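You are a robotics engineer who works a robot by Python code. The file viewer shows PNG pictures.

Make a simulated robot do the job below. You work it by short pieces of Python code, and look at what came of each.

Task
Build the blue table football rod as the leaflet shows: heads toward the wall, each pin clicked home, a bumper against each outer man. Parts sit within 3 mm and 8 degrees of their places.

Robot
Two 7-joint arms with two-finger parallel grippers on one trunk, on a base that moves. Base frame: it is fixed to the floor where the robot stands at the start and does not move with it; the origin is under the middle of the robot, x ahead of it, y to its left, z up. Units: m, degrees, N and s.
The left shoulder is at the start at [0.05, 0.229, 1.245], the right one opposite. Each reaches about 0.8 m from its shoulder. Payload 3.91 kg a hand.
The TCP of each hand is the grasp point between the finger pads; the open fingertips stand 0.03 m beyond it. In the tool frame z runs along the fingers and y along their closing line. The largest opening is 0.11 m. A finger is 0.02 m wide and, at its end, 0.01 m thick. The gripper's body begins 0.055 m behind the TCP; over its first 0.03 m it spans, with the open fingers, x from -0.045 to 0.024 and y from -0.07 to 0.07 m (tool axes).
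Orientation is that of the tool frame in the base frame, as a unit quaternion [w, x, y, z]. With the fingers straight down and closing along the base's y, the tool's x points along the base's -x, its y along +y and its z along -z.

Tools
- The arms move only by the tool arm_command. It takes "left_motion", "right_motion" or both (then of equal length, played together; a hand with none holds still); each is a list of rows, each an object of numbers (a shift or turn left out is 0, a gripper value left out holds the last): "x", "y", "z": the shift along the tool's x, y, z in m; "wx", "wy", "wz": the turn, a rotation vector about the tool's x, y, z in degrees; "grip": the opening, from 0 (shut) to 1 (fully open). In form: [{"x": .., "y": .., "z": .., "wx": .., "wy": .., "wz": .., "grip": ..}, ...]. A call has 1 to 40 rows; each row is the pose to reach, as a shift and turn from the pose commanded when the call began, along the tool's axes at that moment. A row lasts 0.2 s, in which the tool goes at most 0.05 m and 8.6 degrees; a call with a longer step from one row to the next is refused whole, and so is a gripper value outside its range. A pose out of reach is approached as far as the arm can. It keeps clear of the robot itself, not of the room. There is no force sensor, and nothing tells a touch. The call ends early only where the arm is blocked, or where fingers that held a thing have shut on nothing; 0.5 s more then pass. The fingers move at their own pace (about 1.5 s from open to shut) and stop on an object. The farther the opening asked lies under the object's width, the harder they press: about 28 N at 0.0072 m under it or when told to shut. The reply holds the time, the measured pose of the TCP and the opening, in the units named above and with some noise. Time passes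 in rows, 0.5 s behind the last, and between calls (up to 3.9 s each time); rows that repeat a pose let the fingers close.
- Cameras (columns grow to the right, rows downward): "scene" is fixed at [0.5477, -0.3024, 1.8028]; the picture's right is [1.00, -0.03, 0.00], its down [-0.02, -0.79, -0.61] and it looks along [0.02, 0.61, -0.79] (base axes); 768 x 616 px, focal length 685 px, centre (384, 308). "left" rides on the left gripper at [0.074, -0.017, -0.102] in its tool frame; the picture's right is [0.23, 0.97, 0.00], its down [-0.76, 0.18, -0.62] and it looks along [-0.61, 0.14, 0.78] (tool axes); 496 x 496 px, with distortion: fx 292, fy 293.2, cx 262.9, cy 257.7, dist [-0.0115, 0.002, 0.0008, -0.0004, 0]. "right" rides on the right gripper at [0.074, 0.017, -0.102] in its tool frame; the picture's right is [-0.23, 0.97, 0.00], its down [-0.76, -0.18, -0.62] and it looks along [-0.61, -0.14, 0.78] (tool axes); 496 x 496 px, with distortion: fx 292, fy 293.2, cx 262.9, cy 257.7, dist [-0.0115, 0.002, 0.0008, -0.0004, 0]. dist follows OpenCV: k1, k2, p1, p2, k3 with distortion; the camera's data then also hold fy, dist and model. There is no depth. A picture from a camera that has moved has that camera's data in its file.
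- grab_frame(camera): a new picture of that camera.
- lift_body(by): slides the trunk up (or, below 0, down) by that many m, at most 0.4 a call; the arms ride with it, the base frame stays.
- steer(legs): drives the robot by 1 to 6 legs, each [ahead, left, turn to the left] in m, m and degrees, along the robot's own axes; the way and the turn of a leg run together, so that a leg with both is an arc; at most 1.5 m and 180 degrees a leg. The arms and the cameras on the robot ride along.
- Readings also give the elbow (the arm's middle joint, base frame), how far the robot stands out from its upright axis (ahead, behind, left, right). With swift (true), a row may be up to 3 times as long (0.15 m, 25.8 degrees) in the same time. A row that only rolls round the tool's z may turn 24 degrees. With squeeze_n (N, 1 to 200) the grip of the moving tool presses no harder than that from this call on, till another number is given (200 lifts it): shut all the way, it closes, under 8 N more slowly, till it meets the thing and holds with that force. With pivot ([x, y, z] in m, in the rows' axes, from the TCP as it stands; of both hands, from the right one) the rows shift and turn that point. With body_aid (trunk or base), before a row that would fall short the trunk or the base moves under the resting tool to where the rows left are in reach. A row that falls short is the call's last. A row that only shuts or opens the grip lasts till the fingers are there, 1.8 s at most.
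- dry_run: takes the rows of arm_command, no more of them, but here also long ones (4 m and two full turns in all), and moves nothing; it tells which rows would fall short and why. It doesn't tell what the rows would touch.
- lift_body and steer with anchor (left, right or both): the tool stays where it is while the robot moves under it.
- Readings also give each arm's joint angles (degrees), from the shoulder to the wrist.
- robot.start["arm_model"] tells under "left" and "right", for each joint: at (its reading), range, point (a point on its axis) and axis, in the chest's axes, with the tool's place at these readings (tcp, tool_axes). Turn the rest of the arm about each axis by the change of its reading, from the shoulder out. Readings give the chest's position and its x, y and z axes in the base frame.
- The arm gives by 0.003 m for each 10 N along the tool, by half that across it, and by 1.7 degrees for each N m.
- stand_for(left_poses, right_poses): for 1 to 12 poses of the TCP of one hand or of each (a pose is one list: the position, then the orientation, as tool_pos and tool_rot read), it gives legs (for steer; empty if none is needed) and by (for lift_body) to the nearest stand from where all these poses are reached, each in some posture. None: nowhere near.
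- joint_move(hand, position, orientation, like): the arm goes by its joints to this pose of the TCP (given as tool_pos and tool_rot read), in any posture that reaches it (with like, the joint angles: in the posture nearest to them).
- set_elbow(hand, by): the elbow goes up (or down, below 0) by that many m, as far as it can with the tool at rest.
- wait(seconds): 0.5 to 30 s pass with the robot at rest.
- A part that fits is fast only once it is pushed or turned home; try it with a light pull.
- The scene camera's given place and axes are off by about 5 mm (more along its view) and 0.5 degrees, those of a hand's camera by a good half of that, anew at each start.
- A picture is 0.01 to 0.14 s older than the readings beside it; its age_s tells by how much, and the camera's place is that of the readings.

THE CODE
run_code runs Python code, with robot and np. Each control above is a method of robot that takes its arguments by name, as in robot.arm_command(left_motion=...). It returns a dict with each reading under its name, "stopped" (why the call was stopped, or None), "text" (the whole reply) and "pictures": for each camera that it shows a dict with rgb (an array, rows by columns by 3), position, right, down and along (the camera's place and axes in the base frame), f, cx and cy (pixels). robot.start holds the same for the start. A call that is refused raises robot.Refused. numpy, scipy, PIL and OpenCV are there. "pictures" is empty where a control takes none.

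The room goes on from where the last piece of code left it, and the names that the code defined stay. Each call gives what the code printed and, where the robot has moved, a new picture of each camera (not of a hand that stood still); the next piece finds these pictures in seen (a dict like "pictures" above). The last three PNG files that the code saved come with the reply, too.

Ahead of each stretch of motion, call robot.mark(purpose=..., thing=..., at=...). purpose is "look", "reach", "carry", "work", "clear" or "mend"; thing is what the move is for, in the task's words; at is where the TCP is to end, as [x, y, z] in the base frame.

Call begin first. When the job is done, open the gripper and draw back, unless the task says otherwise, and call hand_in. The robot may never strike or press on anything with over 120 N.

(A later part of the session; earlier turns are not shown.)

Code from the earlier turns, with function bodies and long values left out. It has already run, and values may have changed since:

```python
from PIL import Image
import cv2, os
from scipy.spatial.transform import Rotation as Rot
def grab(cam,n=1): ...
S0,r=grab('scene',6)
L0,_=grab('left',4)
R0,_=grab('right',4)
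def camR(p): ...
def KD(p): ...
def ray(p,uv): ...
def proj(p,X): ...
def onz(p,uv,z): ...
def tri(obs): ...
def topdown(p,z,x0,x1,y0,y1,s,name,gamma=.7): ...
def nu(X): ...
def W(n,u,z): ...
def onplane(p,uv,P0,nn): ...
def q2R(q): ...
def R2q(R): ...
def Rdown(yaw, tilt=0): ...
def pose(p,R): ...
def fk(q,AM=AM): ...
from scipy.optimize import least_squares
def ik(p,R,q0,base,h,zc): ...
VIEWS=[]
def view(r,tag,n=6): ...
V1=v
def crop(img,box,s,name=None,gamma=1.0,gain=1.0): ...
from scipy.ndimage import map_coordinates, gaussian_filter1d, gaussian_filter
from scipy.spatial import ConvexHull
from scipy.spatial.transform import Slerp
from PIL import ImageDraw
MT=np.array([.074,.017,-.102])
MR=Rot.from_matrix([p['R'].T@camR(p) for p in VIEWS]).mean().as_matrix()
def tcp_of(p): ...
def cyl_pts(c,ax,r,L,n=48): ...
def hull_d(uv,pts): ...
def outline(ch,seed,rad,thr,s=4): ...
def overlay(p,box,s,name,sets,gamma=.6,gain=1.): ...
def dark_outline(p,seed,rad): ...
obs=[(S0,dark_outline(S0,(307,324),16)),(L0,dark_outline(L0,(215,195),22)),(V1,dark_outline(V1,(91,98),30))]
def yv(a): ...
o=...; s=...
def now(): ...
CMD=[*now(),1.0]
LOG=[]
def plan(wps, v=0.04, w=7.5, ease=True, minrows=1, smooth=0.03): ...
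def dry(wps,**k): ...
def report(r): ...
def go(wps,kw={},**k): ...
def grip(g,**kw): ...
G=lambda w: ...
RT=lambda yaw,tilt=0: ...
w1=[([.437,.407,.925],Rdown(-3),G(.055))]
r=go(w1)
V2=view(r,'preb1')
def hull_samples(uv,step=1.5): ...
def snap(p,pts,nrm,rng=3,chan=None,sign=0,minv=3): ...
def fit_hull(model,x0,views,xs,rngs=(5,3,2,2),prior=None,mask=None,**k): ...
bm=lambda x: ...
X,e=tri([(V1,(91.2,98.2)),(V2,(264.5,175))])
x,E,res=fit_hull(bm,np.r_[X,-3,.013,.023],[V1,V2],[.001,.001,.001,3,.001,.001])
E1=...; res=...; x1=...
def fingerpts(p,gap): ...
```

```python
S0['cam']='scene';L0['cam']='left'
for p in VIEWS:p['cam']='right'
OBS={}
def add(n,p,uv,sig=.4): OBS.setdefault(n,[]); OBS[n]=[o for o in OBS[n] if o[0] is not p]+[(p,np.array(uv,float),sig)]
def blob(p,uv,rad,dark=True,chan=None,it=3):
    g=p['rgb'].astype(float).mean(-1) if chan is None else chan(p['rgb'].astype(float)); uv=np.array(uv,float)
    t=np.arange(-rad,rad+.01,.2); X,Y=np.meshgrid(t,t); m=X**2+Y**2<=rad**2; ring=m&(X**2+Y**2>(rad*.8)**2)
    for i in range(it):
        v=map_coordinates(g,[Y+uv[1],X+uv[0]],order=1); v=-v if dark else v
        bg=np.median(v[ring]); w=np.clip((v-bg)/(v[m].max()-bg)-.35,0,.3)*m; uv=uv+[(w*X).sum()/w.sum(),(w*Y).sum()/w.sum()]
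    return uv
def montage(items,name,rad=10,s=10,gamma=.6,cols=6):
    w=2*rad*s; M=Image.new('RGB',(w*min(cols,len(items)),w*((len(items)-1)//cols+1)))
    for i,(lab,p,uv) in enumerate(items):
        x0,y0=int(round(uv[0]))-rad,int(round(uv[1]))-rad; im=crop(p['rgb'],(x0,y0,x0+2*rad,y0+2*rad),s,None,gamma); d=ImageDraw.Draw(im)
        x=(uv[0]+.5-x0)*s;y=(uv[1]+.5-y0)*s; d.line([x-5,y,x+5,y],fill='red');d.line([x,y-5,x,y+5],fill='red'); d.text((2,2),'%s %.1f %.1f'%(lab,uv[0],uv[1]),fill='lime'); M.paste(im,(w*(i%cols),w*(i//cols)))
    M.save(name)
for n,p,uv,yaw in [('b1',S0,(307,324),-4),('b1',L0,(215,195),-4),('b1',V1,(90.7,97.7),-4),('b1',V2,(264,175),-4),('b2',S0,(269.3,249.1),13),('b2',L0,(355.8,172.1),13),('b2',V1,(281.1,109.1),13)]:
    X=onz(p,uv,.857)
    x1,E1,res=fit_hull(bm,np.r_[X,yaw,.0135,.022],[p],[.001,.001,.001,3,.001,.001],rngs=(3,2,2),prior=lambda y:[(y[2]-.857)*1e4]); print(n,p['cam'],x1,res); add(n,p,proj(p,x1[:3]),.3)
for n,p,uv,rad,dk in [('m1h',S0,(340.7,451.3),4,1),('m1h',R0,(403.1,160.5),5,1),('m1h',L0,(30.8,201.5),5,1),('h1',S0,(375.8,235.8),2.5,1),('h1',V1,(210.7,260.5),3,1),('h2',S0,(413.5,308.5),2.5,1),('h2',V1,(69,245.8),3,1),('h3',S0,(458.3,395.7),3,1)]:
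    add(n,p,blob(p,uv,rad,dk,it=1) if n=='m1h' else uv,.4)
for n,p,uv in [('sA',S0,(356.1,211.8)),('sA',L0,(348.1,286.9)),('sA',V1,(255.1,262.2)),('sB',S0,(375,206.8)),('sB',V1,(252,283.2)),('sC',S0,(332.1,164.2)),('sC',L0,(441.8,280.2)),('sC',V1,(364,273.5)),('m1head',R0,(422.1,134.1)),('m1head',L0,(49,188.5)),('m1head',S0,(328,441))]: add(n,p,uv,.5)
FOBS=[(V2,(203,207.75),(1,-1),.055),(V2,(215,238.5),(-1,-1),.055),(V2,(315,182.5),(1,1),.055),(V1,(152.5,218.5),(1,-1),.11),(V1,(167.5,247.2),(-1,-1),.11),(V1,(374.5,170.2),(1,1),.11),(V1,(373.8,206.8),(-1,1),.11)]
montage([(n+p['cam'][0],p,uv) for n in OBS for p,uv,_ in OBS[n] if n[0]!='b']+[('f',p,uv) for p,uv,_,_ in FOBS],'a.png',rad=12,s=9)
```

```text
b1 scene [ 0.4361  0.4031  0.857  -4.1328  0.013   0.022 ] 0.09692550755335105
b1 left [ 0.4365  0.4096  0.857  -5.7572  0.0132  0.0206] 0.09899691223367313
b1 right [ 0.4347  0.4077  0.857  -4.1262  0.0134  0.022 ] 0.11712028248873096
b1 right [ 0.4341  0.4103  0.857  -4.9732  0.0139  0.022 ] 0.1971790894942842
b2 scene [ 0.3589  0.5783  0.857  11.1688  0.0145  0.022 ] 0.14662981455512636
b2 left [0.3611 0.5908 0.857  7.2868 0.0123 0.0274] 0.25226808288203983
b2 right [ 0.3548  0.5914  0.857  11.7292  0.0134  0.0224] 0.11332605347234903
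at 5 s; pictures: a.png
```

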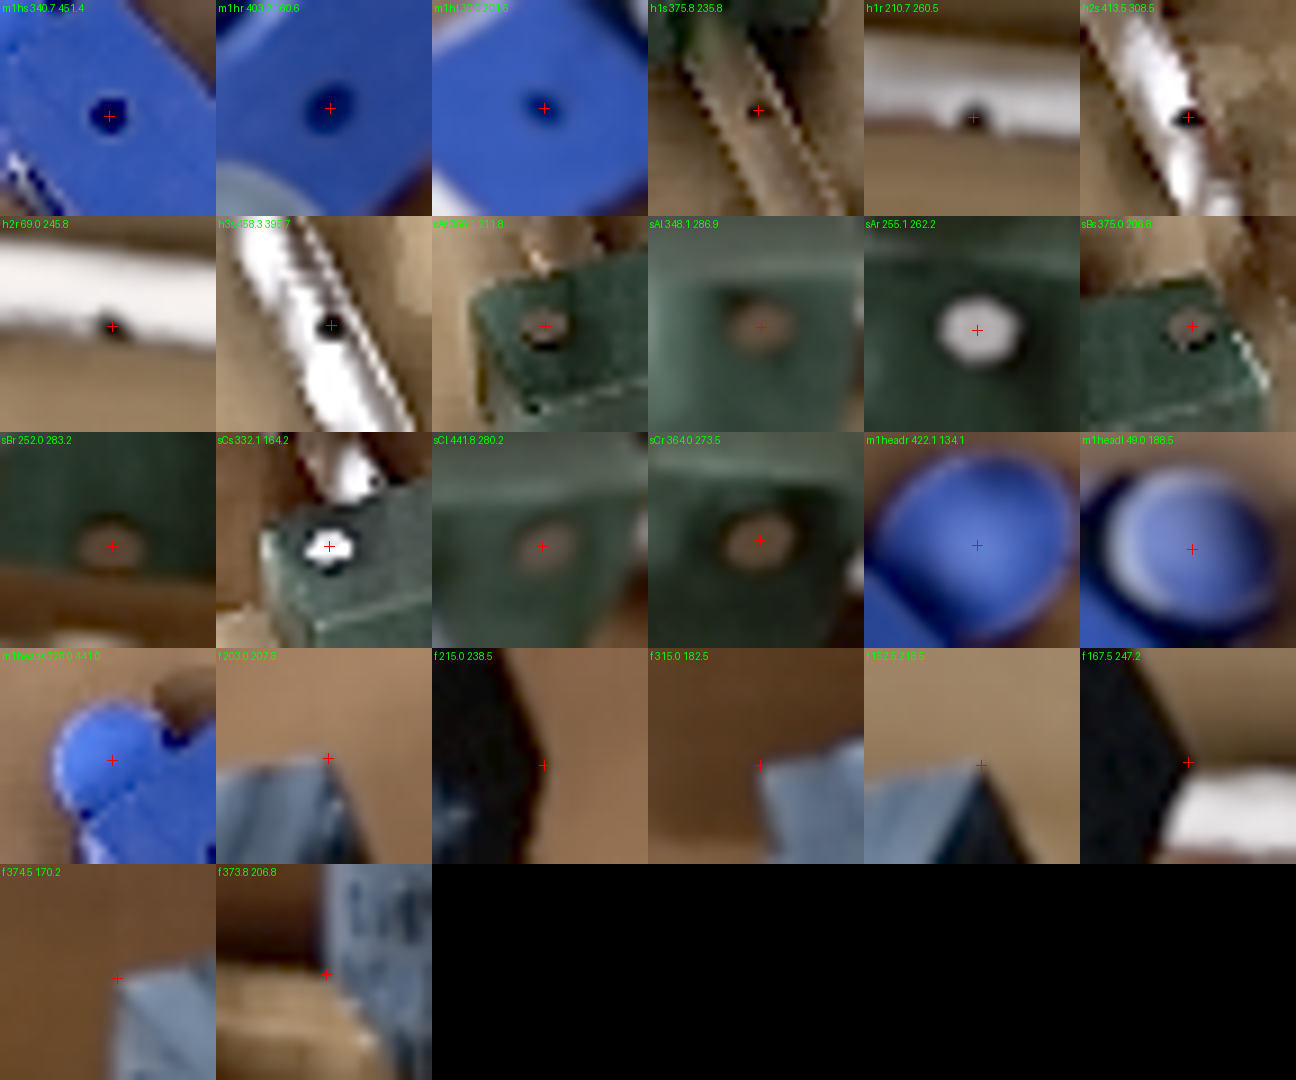

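```python
add('b2',L0,(355.9,172.3),.7); add('b2',S0,(269.2,249.3),.5); OBS.pop('m1head')
S0['stand']=0;L0['stand']=0;R0['stand']=0;V1['stand']=1;V2['stand']=1; STAND=1
CAL={'scene':np.zeros(6),'left':np.zeros(6),'right':np.zeros(6)}; SO={0:np.zeros(3),1:np.zeros(3)}
def cal(p,CAL=CAL,SO=SO):
    q=dict(p); d=CAL[p['cam']]; R=camR(p); pos=p['position']+R@d[:3]/1000; R=R@Rot.from_rotvec(d[3:],degrees=True).as_matrix()
    s=SO.get(p['stand'],np.zeros(3))
    if np.any(s):
        Rz=Rot.from_euler('z',s[2],degrees=True).as_matrix(); c=np.array([.1,.3,0]); pos=Rz@(pos-c)+c+np.r_[s[:2],0]/1000; R=Rz@R
    q['position']=pos;q['right'],q['down'],q['along']=R.T; return q
def BA(extra=None,stand_sig=.05,verbose=True):
    names=[n for n in OBS if len(OBS[n])>1]; X0=np.array([tri([(cal(p),uv) for p,uv,_ in OBS[n]])[0] for n in names])*1000
    ns=len(SO)-1
    x0=np.r_[CAL['scene'],CAL['left'],CAL['right'],1.2,10,30,np.zeros(3*ns),X0.ravel()]
    views={id(p):p for n in names for p,_,_ in OBS[n]}; views.update({id(o[0]):o[0] for o in FOBS})
    def un(x):
        C={'scene':x[:6],'left':x[6:12],'right':x[12:18]}; S={0:np.zeros(3),**{i+1:x[21+3*i:24+3*i] for i in range(ns)}}
        return C,S,dict(zip(names,x[21+3*ns:].reshape(-1,3)/1000))
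    def f(x,pr=False):
        C,S,X=un(x); cv={k:cal(p,C,S) for k,p in views.items()}; out=[]
        for n in names:
            e=[proj(cv[id(p)],X[n])-uv for p,uv,sg in OBS[n]]; out+=[a/o[2] for a,o in zip(e,OBS[n])]
            if pr: print(n,nu(X[n]),' '.join(str(np.round(a,1)) for a in e))
        for p,uv,(sx,sy),g in FOBS:
            t,R=tcp_of(p); e=proj(cal(p,C,{}),t+R@[sx*x[19]/1000,sy*(g/2+x[18]/1000),x[20]/1000])-uv; out.append(e/.6)
            if pr: print(np.round(e,1),end='')
        out+=[C['scene']/[4,4,7,.4,.4,.4],C['left']/[2.5,2.5,3.5,.25,.25,.25],C['right']/[2.5,2.5,3.5,.25,.25,.25],(x[18:21]-[.5,10,30])/[1,.5,.7]]
        out+=[S[i+1]/[stand_sig,stand_sig,stand_sig/15] for i in range(ns)]
        if extra: out.append(extra(X))
        return np.concatenate(out)
    s=least_squares(f,x0,loss='soft_l1',f_scale=2,max_nfev=25); C,S,X=un(s.x)
    if verbose: f(s.x,True)
    sd=np.sqrt(np.diag(np.linalg.inv(s.jac.T@s.jac)))
    print('\ncost',s.cost,C,s.x[18:21],S); print('sd right',sd[12:18],'tool-frame shift',MR@C['right'][:3])
    return C,S,X,dict(zip(names,sd[21+3*ns:].reshape(-1,3)))
ex=lambda X:np.array([(X['b1'][2]-X['b2'][2])/.0003,(X['h1'][2]-X['h2'][2])/.0003,(X['sA'][2]-X['sB'][2])/.0003,(X['sA'][2]-X['sC'][2])/.0003])
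for ss in (.05,5):
    C,S,X,SD=BA(ex,ss); print(X['b1'],SD['b1'])
```

```text
b1 [0.5447 0.2456 0.8601] [-0.   0.1] [0.  0.1] [0. 0.] [-0. -0.]
b2 [0.53   0.4422 0.86  ] [-0.1  0. ] [ 0.1 -0.4] [-0.  -0.4]
m1h [ 0.5199 -0.0107  0.8737] [0.1 0. ] [0. 0.] [-0.  -0.1]
h1 [0.7214 0.3762 0.8876] [0. 0.] [ 0. -0.]
h2 [0.7205 0.191  0.8876] [-0.1  0.1] [0.  0.1]
sA [0.7041 0.4353 0.9025] [ 0.1 -0.1] [-0. -0.] [ 0.  -0.1]
sB [0.742  0.4352 0.9025] [-0.  -0.1] [-0.  0.]
sC [0.7048 0.5825 0.9025] [0. 0.] [0.1 0. ] [-0.1 -0. ]
[-0.4 -0.5][ 0.1 -0.3][-0.   0.6][-0.3 -0.3][0.6 0.4][-0.2  0.2][ 0.4 -0.1]
cost 5.564077661994006 {'scene': array([-0.0003,  0.0077, -5.9754,  0.3857, -0.0754,  0.2335]), 'left': array([ 1.2163, -0.1112, -4.0898,  0.0058,  0.1253,  0.0109]), 'right': array([ 0.665 , -0.2456,  2.3704, -0.0487, -0.0017,  0.029 ])} [ 0.7235  9.6383 30.0668] {0: array([0., 0., 0.]), 1: array([ 0.0003, -0.0008, -0.    ])}
sd right [0.354  0.5367 1.1439 0.1136 0.1152 0.0725] tool-frame shift [-1.4044  0.3575  2.0052]
[0.4337 0.4111 0.8601] [0.7295 0.2856 1.5489]
b1 [0.5439 0.2444 0.8614] [-0.   0.1] [-0.   0.1] [0. 0.] [ 0. -0.]
b2 [0.5294 0.4404 0.8613] [-0.1  0. ] [ 0.1 -0.4] [ 0.  -0.4]
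m1h [ 0.519  -0.0111  0.8751] [ 0. -0.] [0. 0.] [-0.  -0.1]
h1 [0.72   0.3744 0.8888] [ 0. -0.] [ 0. -0.]
h2 [0.7191 0.1897 0.8888] [-0.1  0.1] [0.  0.1]
sA [0.7029 0.4334 0.9036] [ 0.1 -0.1] [-0. -0.] [ 0.  -0.1]
sB [0.7407 0.4332 0.9036] [-0.  -0.1] [-0.  0.]
sC [0.7037 0.58   0.9036] [0.  0.1] [0.1 0. ] [-0. -0.]
[-0.5 -0.4][ 0.1 -0.3][-0.   0.6][-0.2 -0.3][0.6 0.4][-0.2  0.2][ 0.4 -0.1]
cost 5.290398145350492 {'scene': array([-0.397 , -0.1462, -4.3096,  0.3527, -0.0921,  0.2945]), 'left': array([ 0.1928, -0.1058, -4.1425,  0.0055,  0.056 ,  0.026 ]), 'right': array([ 0.8107, -0.1596,  2.2286, -0.0226, -0.0526,  0.0214])} [ 0.7717  9.6455 30.0686] {0: array([0., 0., 0.]), 1: array([ 0.1057, -1.3937, -0.0374])}
sd right [0.4191 0.5879 1.1732 0.1458 0.1418 0.0941] tool-frame shift [-1.4168  0.5041  1.8407]
[0.4333 0.4096 0.8614] [1.6479 2.0548 2.3831]
at 5 s; pictures: none, as the robot has not moved
```

```python
C,S,X,SD=BA(ex,.3,False); CAL.update(C)
def sync(): CMD[0],CMD[1]=now()
sync()
Rb=Rdown(-4.6); tgt=X['b1']+[0,0,.0215]-Rb[:,0]*.001
r=go([(tgt+[0,0,.025],Rb,G(.045)),(tgt,Rb,G(.042))],v=.02)
V3=view(r,'atb1'); V3['cam']='right';V3['stand']=1
x1,E1,res=fit_hull(bm,np.r_[X['b1'],-4.6,.0135,.022],[cal(V3)],[.001,.001,.001,3,.001,.001],prior=lambda y:[(y[2]-X['b1'][2])*1e4]); print(x1,res)
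t,R=tcp_of(V3); print('in tool',R.T@(x1[:3]-t))
overlay(V3,(170,150,370,320),6,'a.png',[(E1[0],'red'),(proj(cal(V3),bm(x1)),'lime')],gamma=.5)
```

```text
cost 5.558109599008896 {'scene': array([-0.0096,  0.0045, -5.9437,  0.385 , -0.0753,  0.2352]), 'left': array([ 1.1936, -0.1077, -4.0859,  0.0055,  0.1238,  0.0118]), 'right': array([ 0.6682, -0.2446,  2.3665, -0.0485, -0.0028,  0.0291])} [ 0.7248  9.6385 30.0669] {0: array([0., 0., 0.]), 1: array([ 0.0094, -0.0278, -0.001 ])}
sd right [0.3554 0.5383 1.1449 0.1148 0.1159 0.0734] tool-frame shift [-1.4036  0.3611  2.0016]
t 6.3 stopped None nu [0.5424 0.2445 0.8804] err mm [-3.207  -0.6528 -1.1542] rot err [-0.107  0.014  0.451] gap 0.0415
  q [64.3, 43.6, -94.4, 114.5, 63.3, -78.3, 118.4] elbow [ 0.5483 -0.0488  1.1407] chest [0.0601, 0.296, 1.246]
[ 0.4331  0.4099  0.8601 -4.0973  0.0134  0.0215] 0.2026761852062009
in tool [-0.0012  0.0007  0.0203]
at 6 s; pictures: scene, right, a.png
```

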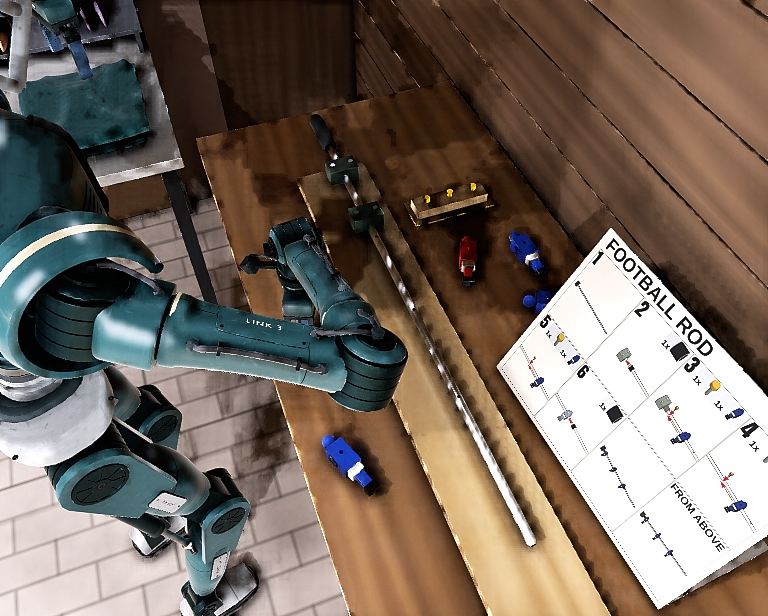

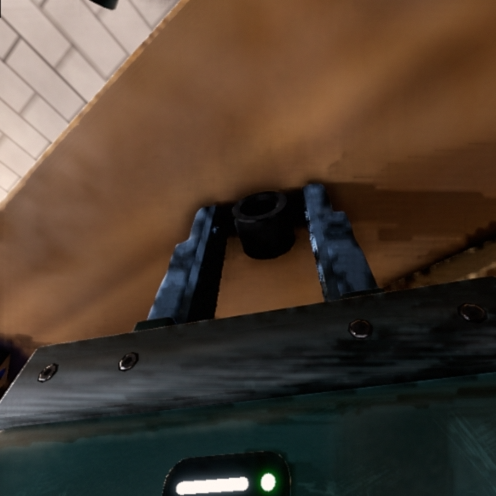

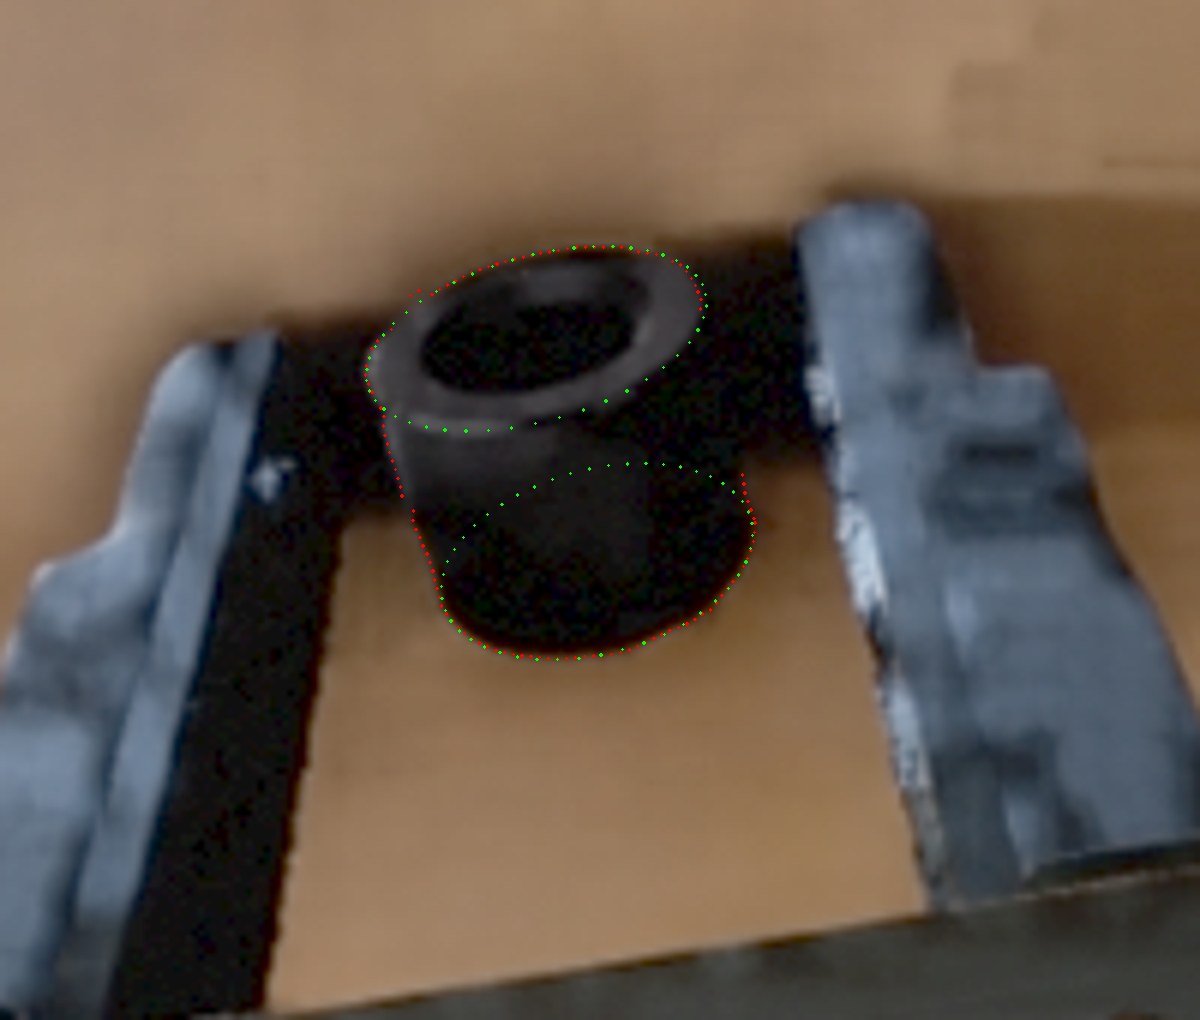

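```python
for p,R,tp,tR in LOG: print(p,tp,R.T@(tp-p)*1000,Rot.from_matrix(R.T@tR).as_rotvec(degrees=True))
print(now()[0],CMD[0])
print(r['pictures'].keys()); print({k:v for k,v in seen['right'].items() if k!='rgb'})
print(r['text'])
def fkw(r):
    a,b,_=fk(r['right_joint angles']); Rc=np.array(r['chest axes']).T; return Rc@a+r['chest position'],Rc@b
print(fkw(r))
```

```text
[0.4384 0.4078 0.925 ] [0.4377 0.4071 0.926 ] [ 0.7033 -0.7423 -0.9886] [-0.0794 -0.0576  0.0381]
[0.4319 0.4093 0.8804] [0.4326 0.4105 0.8804] [-0.6593  1.251   0.0222] [-0.1119 -0.1204 -0.0213]
[0.4319 0.4093 0.8804] [0.4347 0.411  0.8816]
dict_keys([])
{'position': array([0.3593, 0.4318, 0.9824]), 'right': array([ 0.297 ,  0.9548, -0.0007]), 'down': array([ 0.7463, -0.2317,  0.624 ]), 'along': array([ 0.5956, -0.1859, -0.7815]), 'f': 292.0, 'cx': 262.9, 'cy': 257.7, 'fy': 293.2, 'dist': array([-0.0115,  0.002 ,  0.0008, -0.0004,  0.    ]), 'model': 'radial', 'age_s': 0.039}
clock: 6.3
left_tool_pos: [0.0104, 0.84, 1.1363]
left_tool_rot: [0.0, -0.34, 0.94, -0.001]
left_finger_gap: 0.11
left_joint angles: [32.3, 107.6, -26.9, 117.3, 106.2, -88.9, 18.5]
left_elbow: [-0.2634, 0.714, 1.3269]
right_tool_pos: [0.4326, 0.4105, 0.8804]
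right_tool_rot: [0.001, 0.036, 0.999, 0.0]
right_finger_gap: 0.0415
right_joint angles: [64.3, 43.6, -94.4, 114.5, 63.3, -78.3, 118.4]
right_elbow: [0.5339, 0.1342, 1.1407]
right joints allow a turn about the tool's z of: [60.0, -300.0]
trunk travel left (down, up): [-0.465, 0.038]
robot x, y, heading: [0.0569, 0.2996, 39.7]
stands out: [0.416, 0.295, 0.592, 0.489]
chest position: [0.0601, 0.296, 1.246]
chest axes: [[0.7686, 0.6397, 0.0], [-0.6397, 0.7686, 0.0], [0.0, 0.0, 1.0]]
(array([0.4343, 0.4092, 0.8813]), array([[-0.9973,  0.073 ,  0.0024],
       [ 0.073 ,  0.9973, -0.0003],
       [-0.0024, -0.0001, -1.    ]]))
at 6 s; pictures: none, as the robot has not moved
```

```python
def H(p,R): T=np.eye(4);T[:3,:3]=R;T[:3,3]=p;return T
inv=np.linalg.inv
D1=inv(H(*tcp_of(V1)))@H([.437,.407,.925],Rdown(-3)); D2=inv(H(*tcp_of(V2)))@H(tgt,Rb)
CH=D1@D2
RD=[dict(ch=np.eye(4),cam=H(*tcp_of(V1)),tool=H(V1['tcp'],V1['R']),q=[89.3, 12.1, -82.1, 94.6, 89.9, -97.9, 82.4],seg=1),
    dict(ch=D1,cam=H(*tcp_of(V2)),tool=H(V2['tcp'],V2['R']),q=[69.3, 46.0, -92.2, 118.8, 69.0, -82.1, 117.5],seg=1),
    dict(ch=CH.copy(),cam=H(*tcp_of(V3)),tool=H(V3['tcp'],V3['R']),q=r['right_joint angles'],seg=1)]
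V1['rd']=0;V2['rd']=1;V3['rd']=2; SEG=1
def est_T0(seg=None):
    rd=[d for d in RD if d['seg']==(seg or SEG) and not d.get('contact')]; T=rd[0]['cam']@inv(rd[0]['ch'])
    def mk(x): return T@H(x[:3]/1000,Rot.from_rotvec(x[3:],degrees=True).as_matrix())
    def f(x):
        o=[]
        for d in rd:
            for k in('cam','tool'):
                E=inv(mk(x)@d['ch'])@d[k]; o+=[E[:3,3]/.0008,Rot.from_matrix(E[:3,:3]).as_rotvec(degrees=True)/.1]
        return np.concatenate(o)
    return mk(least_squares(f,np.zeros(6)).x)
def sync():
    T=est_T0()@CH; CMD[0],CMD[1]=T[:3,3].copy(),T[:3,:3].copy()
def resid(k=8):
    T0=est_T0()
    for d in RD[-k:]:
        if d['seg']!=SEG: continue
        T=T0@d['ch']; a,b,_=fk(d['q']); a=RB@a+PB
        print(nu(T[:3,3]),'cam',np.round(nu(d['cam'][:3,3]-T[:3,3])*1e3,1),'tool',np.round(nu(d['tool'][:3,3]-T[:3,3])*1e3,1),'fk',np.round(nu(a-T[:3,3])*1e3,1),'rot',np.round(nu(Rot.from_matrix(d['cam'][:3,:3]@T[:3,:3].T).as_rotvec(degrees=True)),2),np.round(nu(Rot.from_matrix(d['tool'][:3,:3]@T[:3,:3].T).as_rotvec(degrees=True)),2))
RB=Rot.from_euler('z',39.75,degrees=True).as_matrix(); PB=np.array([.0593,.296,1.245])
def report(r,contact=False):
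    RD.append(dict(ch=CH.copy(),cam=H(*now()),tool=H(r['right_tool_pos'],q2R(r['right_tool_rot'])),q=r['right_joint angles'],seg=SEG,contact=contact,r={k:v for k,v in r.items() if k!='pictures'}))
    print('t',r['clock'],'stopped',r['stopped'],'gap',r['right_finger_gap'],'q',r['right_joint angles'],'elbow',nu(r['right_elbow']),'chest',r['chest position'],r['trunk travel left (down, up)']); resid(1)
def go(wps,kw={},contact=False,**k):
    global CH
    rows,end=plan(wps,**k); r=robot.arm_command(right_motion=rows,**kw)
    CH=CH@inv(H(CMD[0],CMD[1]))@H(end[0],end[1]); CMD[:]=end
    if r['stopped']: print(r['text'])
    report(r,contact or bool(r['stopped'])); return r
def grip(g,contact=False,**kw):
    r=robot.arm_command(right_motion=[dict(grip=float(g))],**kw); CMD[2]=g; report(r,contact); return r
def view(r,tag,n=8):
    p,rr=grab('right',n); p['gap']=r['right_finger_gap']; p['tag']=tag; p['cam']='right'; p['stand']=STAND; p['rd']=len(RD)-1
    VIEWS.append(p); return p
sync()
r=grip(G(.018)); V4=view(r,'b1 held'); resid(); print(r['left_tool_pos'])
crop(V4['rgb'],(170,150,370,320),6,'a.png',.5)
```

```text
t 7.5 stopped None gap 0.0257 q [64.4, 43.6, -94.4, 114.6, 63.4, -78.4, 118.4] elbow [ 0.5483 -0.0488  1.1407] chest [0.0601, 0.296, 1.246] [-0.465, 0.038]
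[0.5439 0.2448 0.8813] cam [-1.1 -0.7  0.3] tool [ 0.4  0.8 -1.1] fk [-0.3 -1.1 -0.3] rot [-0.06  0.05  0.13] [-0.01 -0.08  0.21]
[0.5371 0.4234 1.0952] cam [0.3 0.1 0.2] tool [-0.2 -0.6  0.9] fk [ 0.1 -1.3 -0.7] rot [-0.02 -0.01 -0.09] [-0.03  0.01 -0.11]
[0.5465 0.2406 0.9247] cam [1.7 0.3 0.3] tool [ 0.8 -0.1  1.3] fk [ 0.9 -0.9  0.5] rot [ 0.03  0.03 -0.26] [ 0.08 -0.05 -0.3 ]
[0.5439 0.2448 0.8813] cam [-1.5 -0.3 -0.9] tool [-0.4  0.6 -0.9] fk [-0.  -1.1 -1. ] rot [-0.06  0.08  0.19] [-0.01 -0.08  0.21]
[0.5439 0.2448 0.8813] cam [-1.1 -0.7  0.3] tool [ 0.4  0.8 -1.1] fk [-0.3 -1.1 -0.3] rot [-0.06  0.05  0.13] [-0.01 -0.08  0.21]
[0.0103, 0.84, 1.1363]
at 8 s; pictures: scene, right, a.png
```

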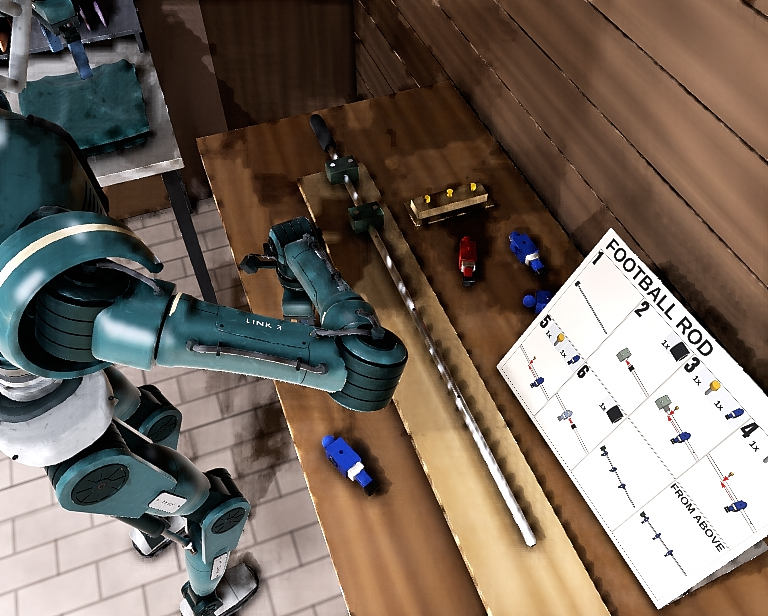

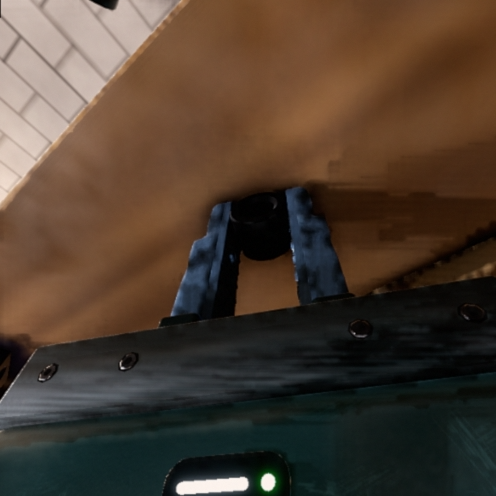

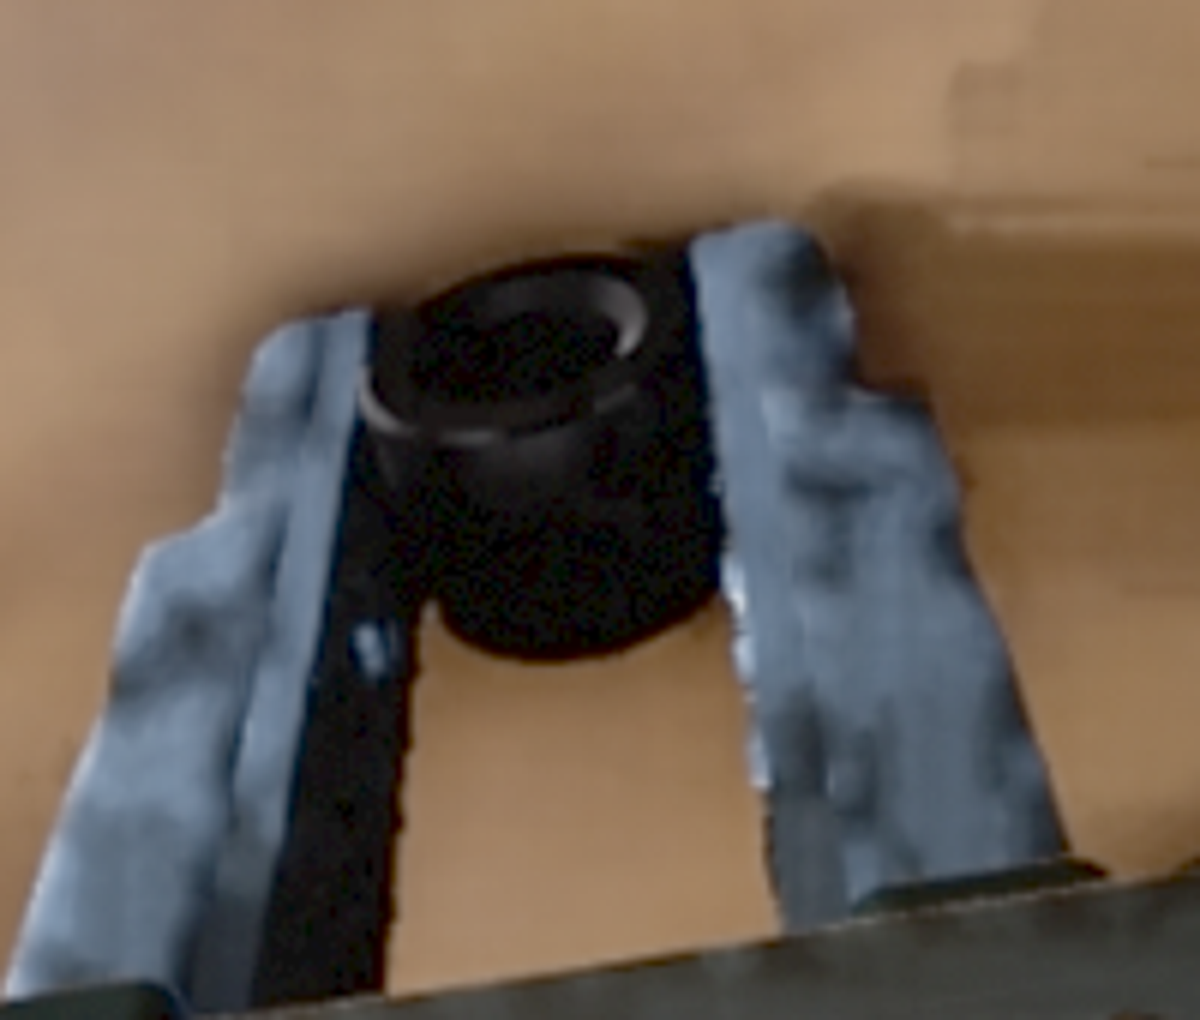

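```python
print(nu(onz(cal(S0),(531.5,543),.881)),nu(onz(cal(S0),(458.3,395.7),.888)))
sync()
robot.mark(purpose='carry',thing='bumper',at=list(W(.72,-.265,.902)))
r=go([(CMD[0]+W(.005,-.01,.045),),(W(.685,-.205,.935),RT(-72))],v=.045)
V5=view(r,'over tip')
crop(V5['rgb'],(0,0,496,340),2.5,'a.png',.6)
```

```text
[ 0.7167 -0.236   0.881 ] [0.7192 0.0062 0.888 ]
t 10.6 stopped None gap 0.0244 q [60.7, 89.9, -83.8, 77.1, 95.6, -67.4, 78.6] elbow [ 0.4072 -0.2223  1.2371] chest [0.0592, 0.296, 1.2448] [-0.465, 0.038]
[ 0.6853 -0.2054  0.9345] cam [ 0.5 -1.7 -0.9] tool [ 1.1 -1.8 -0.8] fk [ 0.2 -1.9 -0.7] rot [ 0.07 -0.06 -0.04] [ 0.04 -0.07  0.07]
at 11 s; pictures: scene, right, a.png
```

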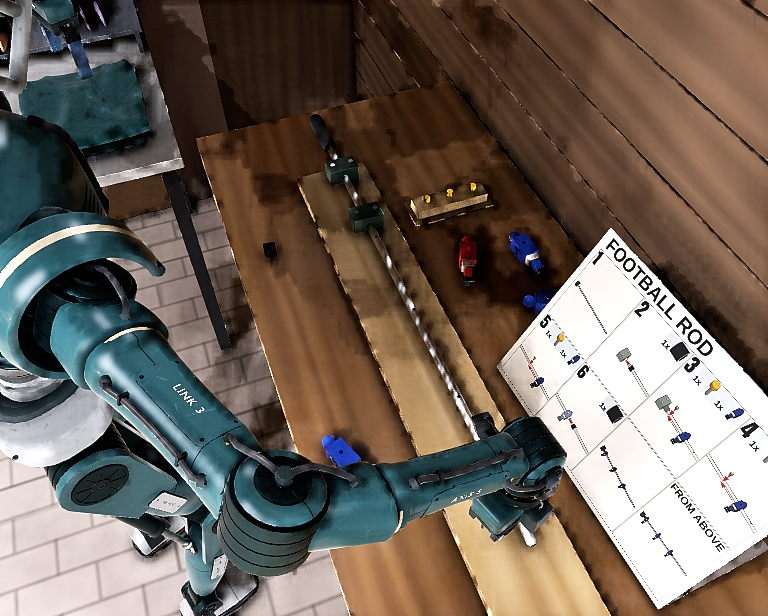

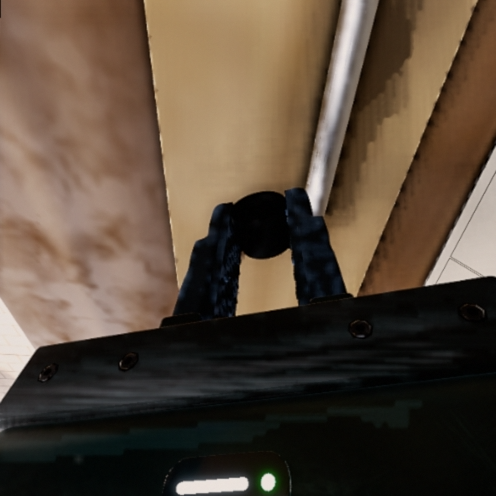

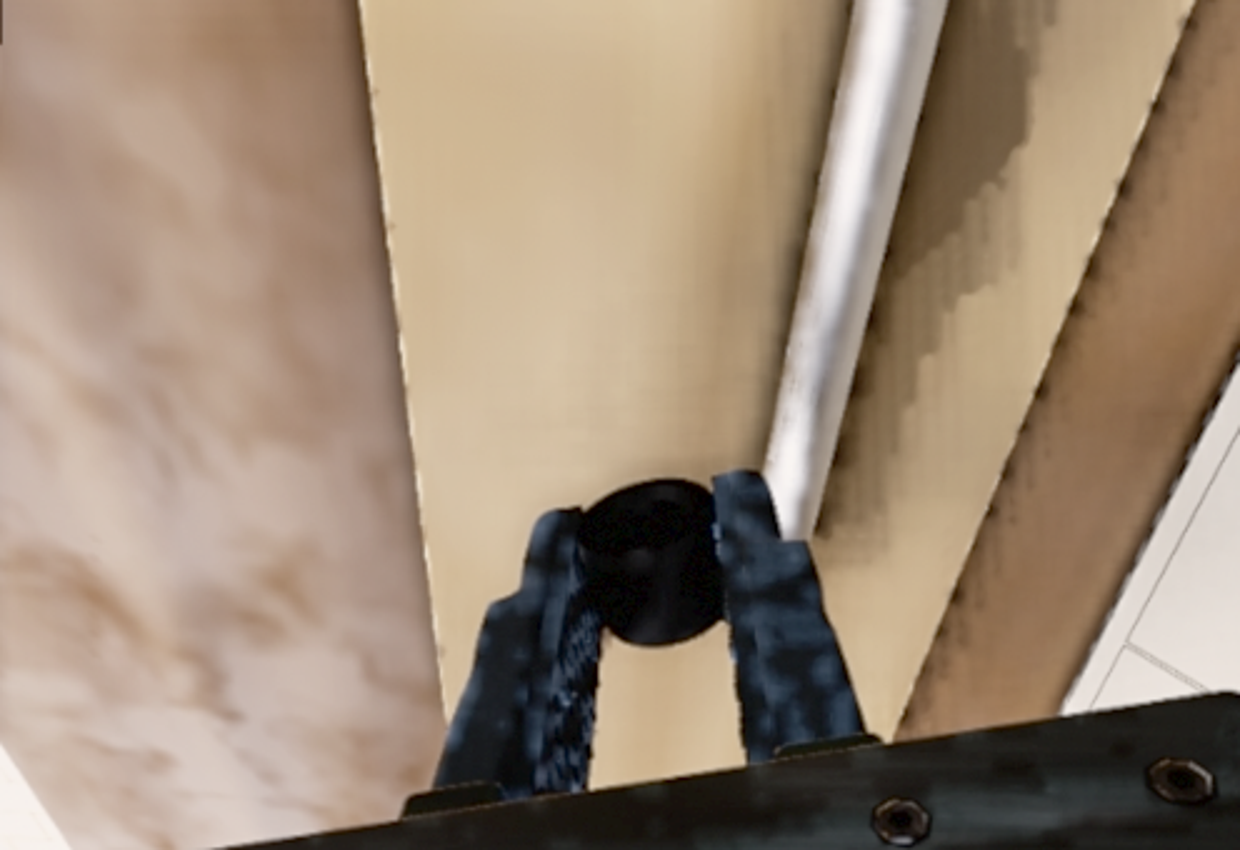

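```python
sync()
r=go([(W(.712,-.262,.93),RT(-88)),(W(.717,-.275,.915),RT(-90.4))],v=.035)
V6=view(r,'behind tip')
crop(V6['rgb'],(120,0,400,300),4,'a.png',.55)
```

```text
t 11.7 stopped None gap 0.0244 q [58.6, 80.5, -82.7, 50.7, 101.4, -68.5, 78.8] elbow [ 0.4452 -0.1938  1.2088] chest [0.0593, 0.2959, 1.2448] [-0.465, 0.038]
[ 0.7163 -0.2752  0.9149] cam [-2.1 -0.6 -0.9] tool [-1.  -0.3 -1.1] fk [-0.8 -0.5 -0.3] rot [-0.14 -0.03 -0.04] [-0.18 -0.13 -0.19]
at 12 s; pictures: scene, right, a.png
```

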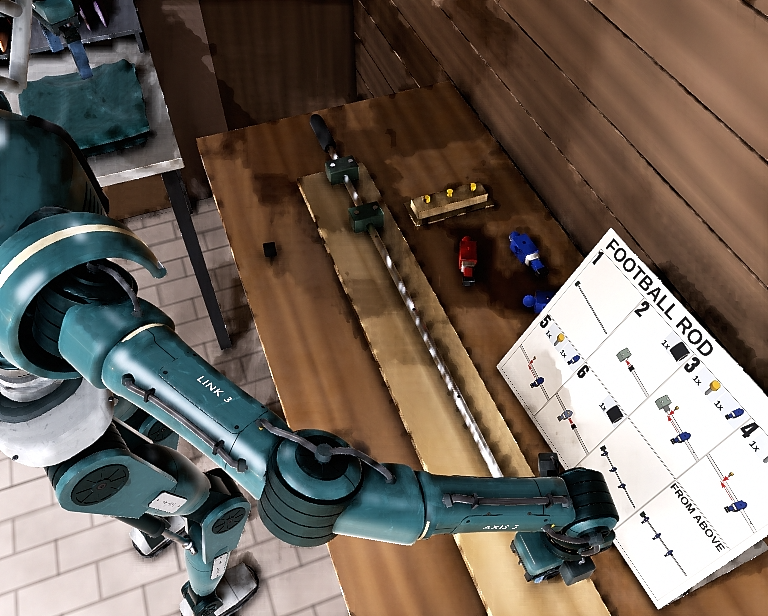

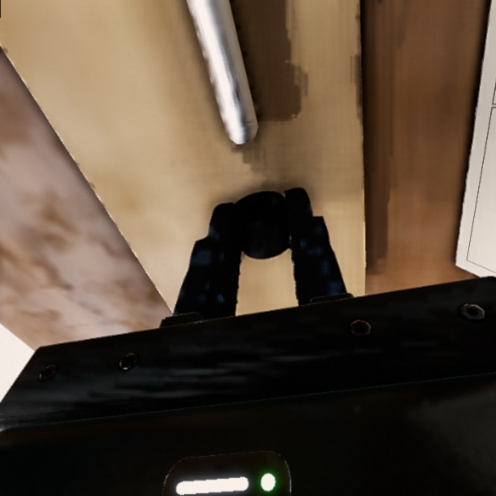

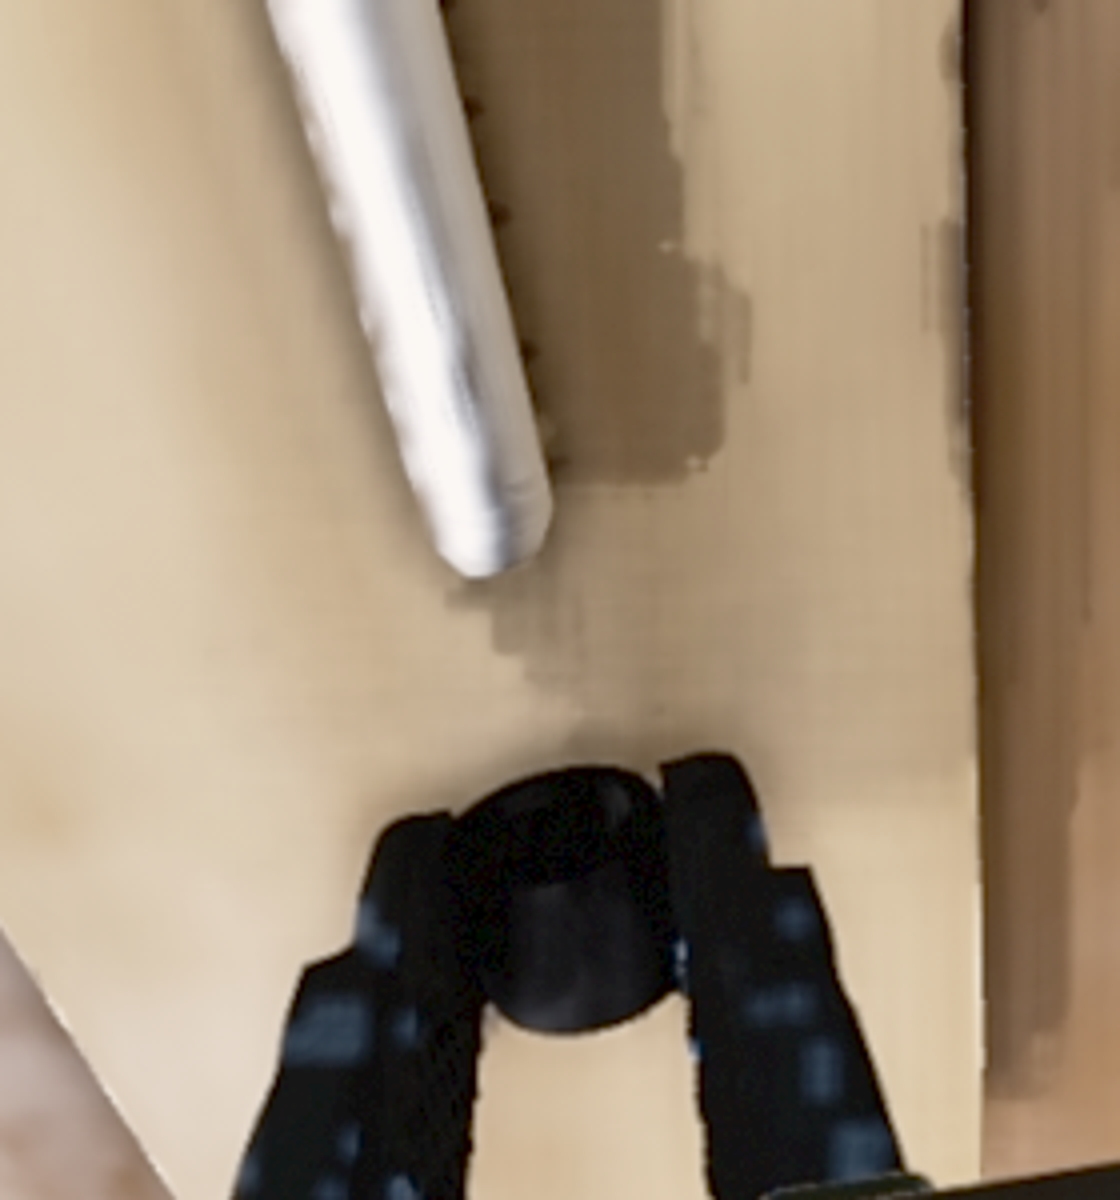

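```python
def fkT(d):
    a,b,_=fk(d['q']); RBs,PBs=BASES[d.get('stand',1)]; return H(RBs@a+PBs,RBs@b)
BASES={1:(RB,PB)}
def fused(i):
    d=RD[i]; same=[e for e in RD if e.get('stand',1)==d.get('stand',1)]
    for e in same:
        if 'fk' not in e: e['fk']=fkT(e)
    w=np.array([.15+np.exp(-np.sum((np.array(e['q'])-d['q'])[:6]**2)/(2*25**2)) for e in same]); w/=w.sum()
    bias=sum(wi*((e['cam'][:3,3]+e['tool'][:3,3])/2-e['fk'][:3,3]) for wi,e in zip(w,same))
    rv=lambda A,B:Rot.from_matrix(A[:3,:3]@B[:3,:3].T).as_rotvec()
    rb=sum(wi*(rv(e['cam'],e['fk'])+rv(e['tool'],e['fk']))/2 for wi,e in zip(w,same))
    p=.25*d['cam'][:3,3]+.3*d['tool'][:3,3]+.45*(d['fk'][:3,3]+bias)
    R=Rot.from_rotvec((rv(d['cam'],d['fk'])+rv(d['tool'],d['fk'])+rb)/3).as_matrix()@d['fk'][:3,:3]
    return p,R
def refuse():
    for p in VIEWS:
        if 'rd' in p:
            t,R=fused(p['rd']); p['position']=t+R@MT; p['right'],p['down'],p['along']=(R@MR).T
refuse()
ROD=np.array([.719,.006,.881,0,.007])   # n0, dn/du, z0, dz/du, r
def rodp(u,x=None):
    x=ROD if x is None else x; return W(x[0]+x[1]*u,u,x[2]+x[3]*u)
def rod_edges(p,us,sides=(-1,1),rng=3,**k):
    c=cal(p); ax=rodp(1)-rodp(0); ax/=np.linalg.norm(ax); out=[]
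    for sd in sides:
        Pm=np.array([rodp(u) for u in us]); nn=np.cross(ax,Pm-c['position']); nn/=np.linalg.norm(nn,axis=1)[:,None]
        a=proj(c,Pm+sd*ROD[4]*nn); b=proj(c,Pm+sd*ROD[4]*nn+ax*.001)-a; b/=np.linalg.norm(b,axis=1)[:,None]; nr=np.c_[b[:,1],-b[:,0]]
        nr*=np.sign(((a-proj(c,Pm))*nr).sum(1))[:,None]
        e,ok=snap(p,a,nr,rng,**k); out+=[(q,sd) for q in e[ok]]
    return out
def rays(p,uv):
    K,D=KD(p); x=cv2.undistortPoints(np.array(uv,float)[:,None],K,D)[:,0]; d=np.c_[x,np.ones(len(x))]@camR(p).T; return d/np.linalg.norm(d,axis=1)[:,None]
def rod_res(c,E,x):
    d=rays(c,[e[0] for e in E]); sd=np.array([e[1] for e in E]); P0=rodp(0,x); ax=rodp(1,x)-P0; ax/=np.linalg.norm(ax)
    nn=np.cross(ax,d); s=np.linalg.norm(nn,axis=1); nn/=s[:,None]; o=c['position']-P0; dist=nn@o; rho=np.linalg.norm(o-ax*(o@ax))/s
    return (dist-sd*x[4])/rho*c['f']
sat=lambda im:255*(im[...,0]-im[...,2])/(im[...,0]+im[...,2]+15)
REDGE={}
REDGE['V5']=(V5,rod_edges(V5,np.linspace(-.235,-.135,14),rng=6,chan=sat,sign=1))
REDGE['V6']=(V6,rod_edges(V6,np.linspace(-.232,-.2,10),rng=7,chan=sat,sign=1))
REDGE['V1']=(V1,rod_edges(V1,np.r_[np.linspace(.1,.17,4),np.linspace(.21,.25,3),np.linspace(.33,.36,2),.4,np.linspace(.465,.55,4)],rng=2.5,chan=sat,sign=1))
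REDGE['S0']=(S0,rod_edges(S0,np.linspace(-.22,.1,16),rng=2.5,chan=sat,sign=1))
overlay(V5,(270,0,420,230),5,'a.png',[([e[0] for e in REDGE['V5'][1]],'red')])
overlay(V6,(160,0,290,160),7,'b.png',[([e[0] for e in REDGE['V6'][1]],'red')])
overlay(S0,(430,360,560,560),6,'c.png',[([e[0] for e in REDGE['S0'][1]],'red')])
for k,(p,E) in REDGE.items(): print(k,np.round(rod_res(cal(p),E,ROD),1))
```

```text
V5 [-3.6  2.6  0.4  0.7  0.1  0.6  0.1  0.3  0.1  0.4  0.3  0.2  0.1  5.5 -0.3  1.8  1.4  1.1  0.9  1.3  1.1  1.4  1.   1.   1.3]
V6 [2.6 2.9 2.7 2.9 2.7 2.8 2.7 2.8 2.6 2.7 2.4 3.7 3.2 3.6 2.9 3.6 2.  3.4 1.5 3.4]
V1 [-0.4  0.2  0.1  0.2  0.7  0.7  0.2  0.6  1.  -0.5  1.9  0.3  0.2  0.1  0.2  0.2  0.2  0.3  0.3  0.5  1.1  0.2  0.2 -0.  -0.2 -0.2 -0.3]
S0 [ 0.1  0.   0.2  0.1 -0.2  0.  -0.3 -0.1 -0.2 -0.2 -0.3 -0.4  1.7 -0.5 -0.1  0.3  0.5  0.3  0.1 -0.   0.2  0.2 -1.8 -0.6 -1.1 -0.1 -0.9 -1.1 -0.1
 -0.1 -0.2]
at 12 s; pictures: a.png, b.png, c.png
```

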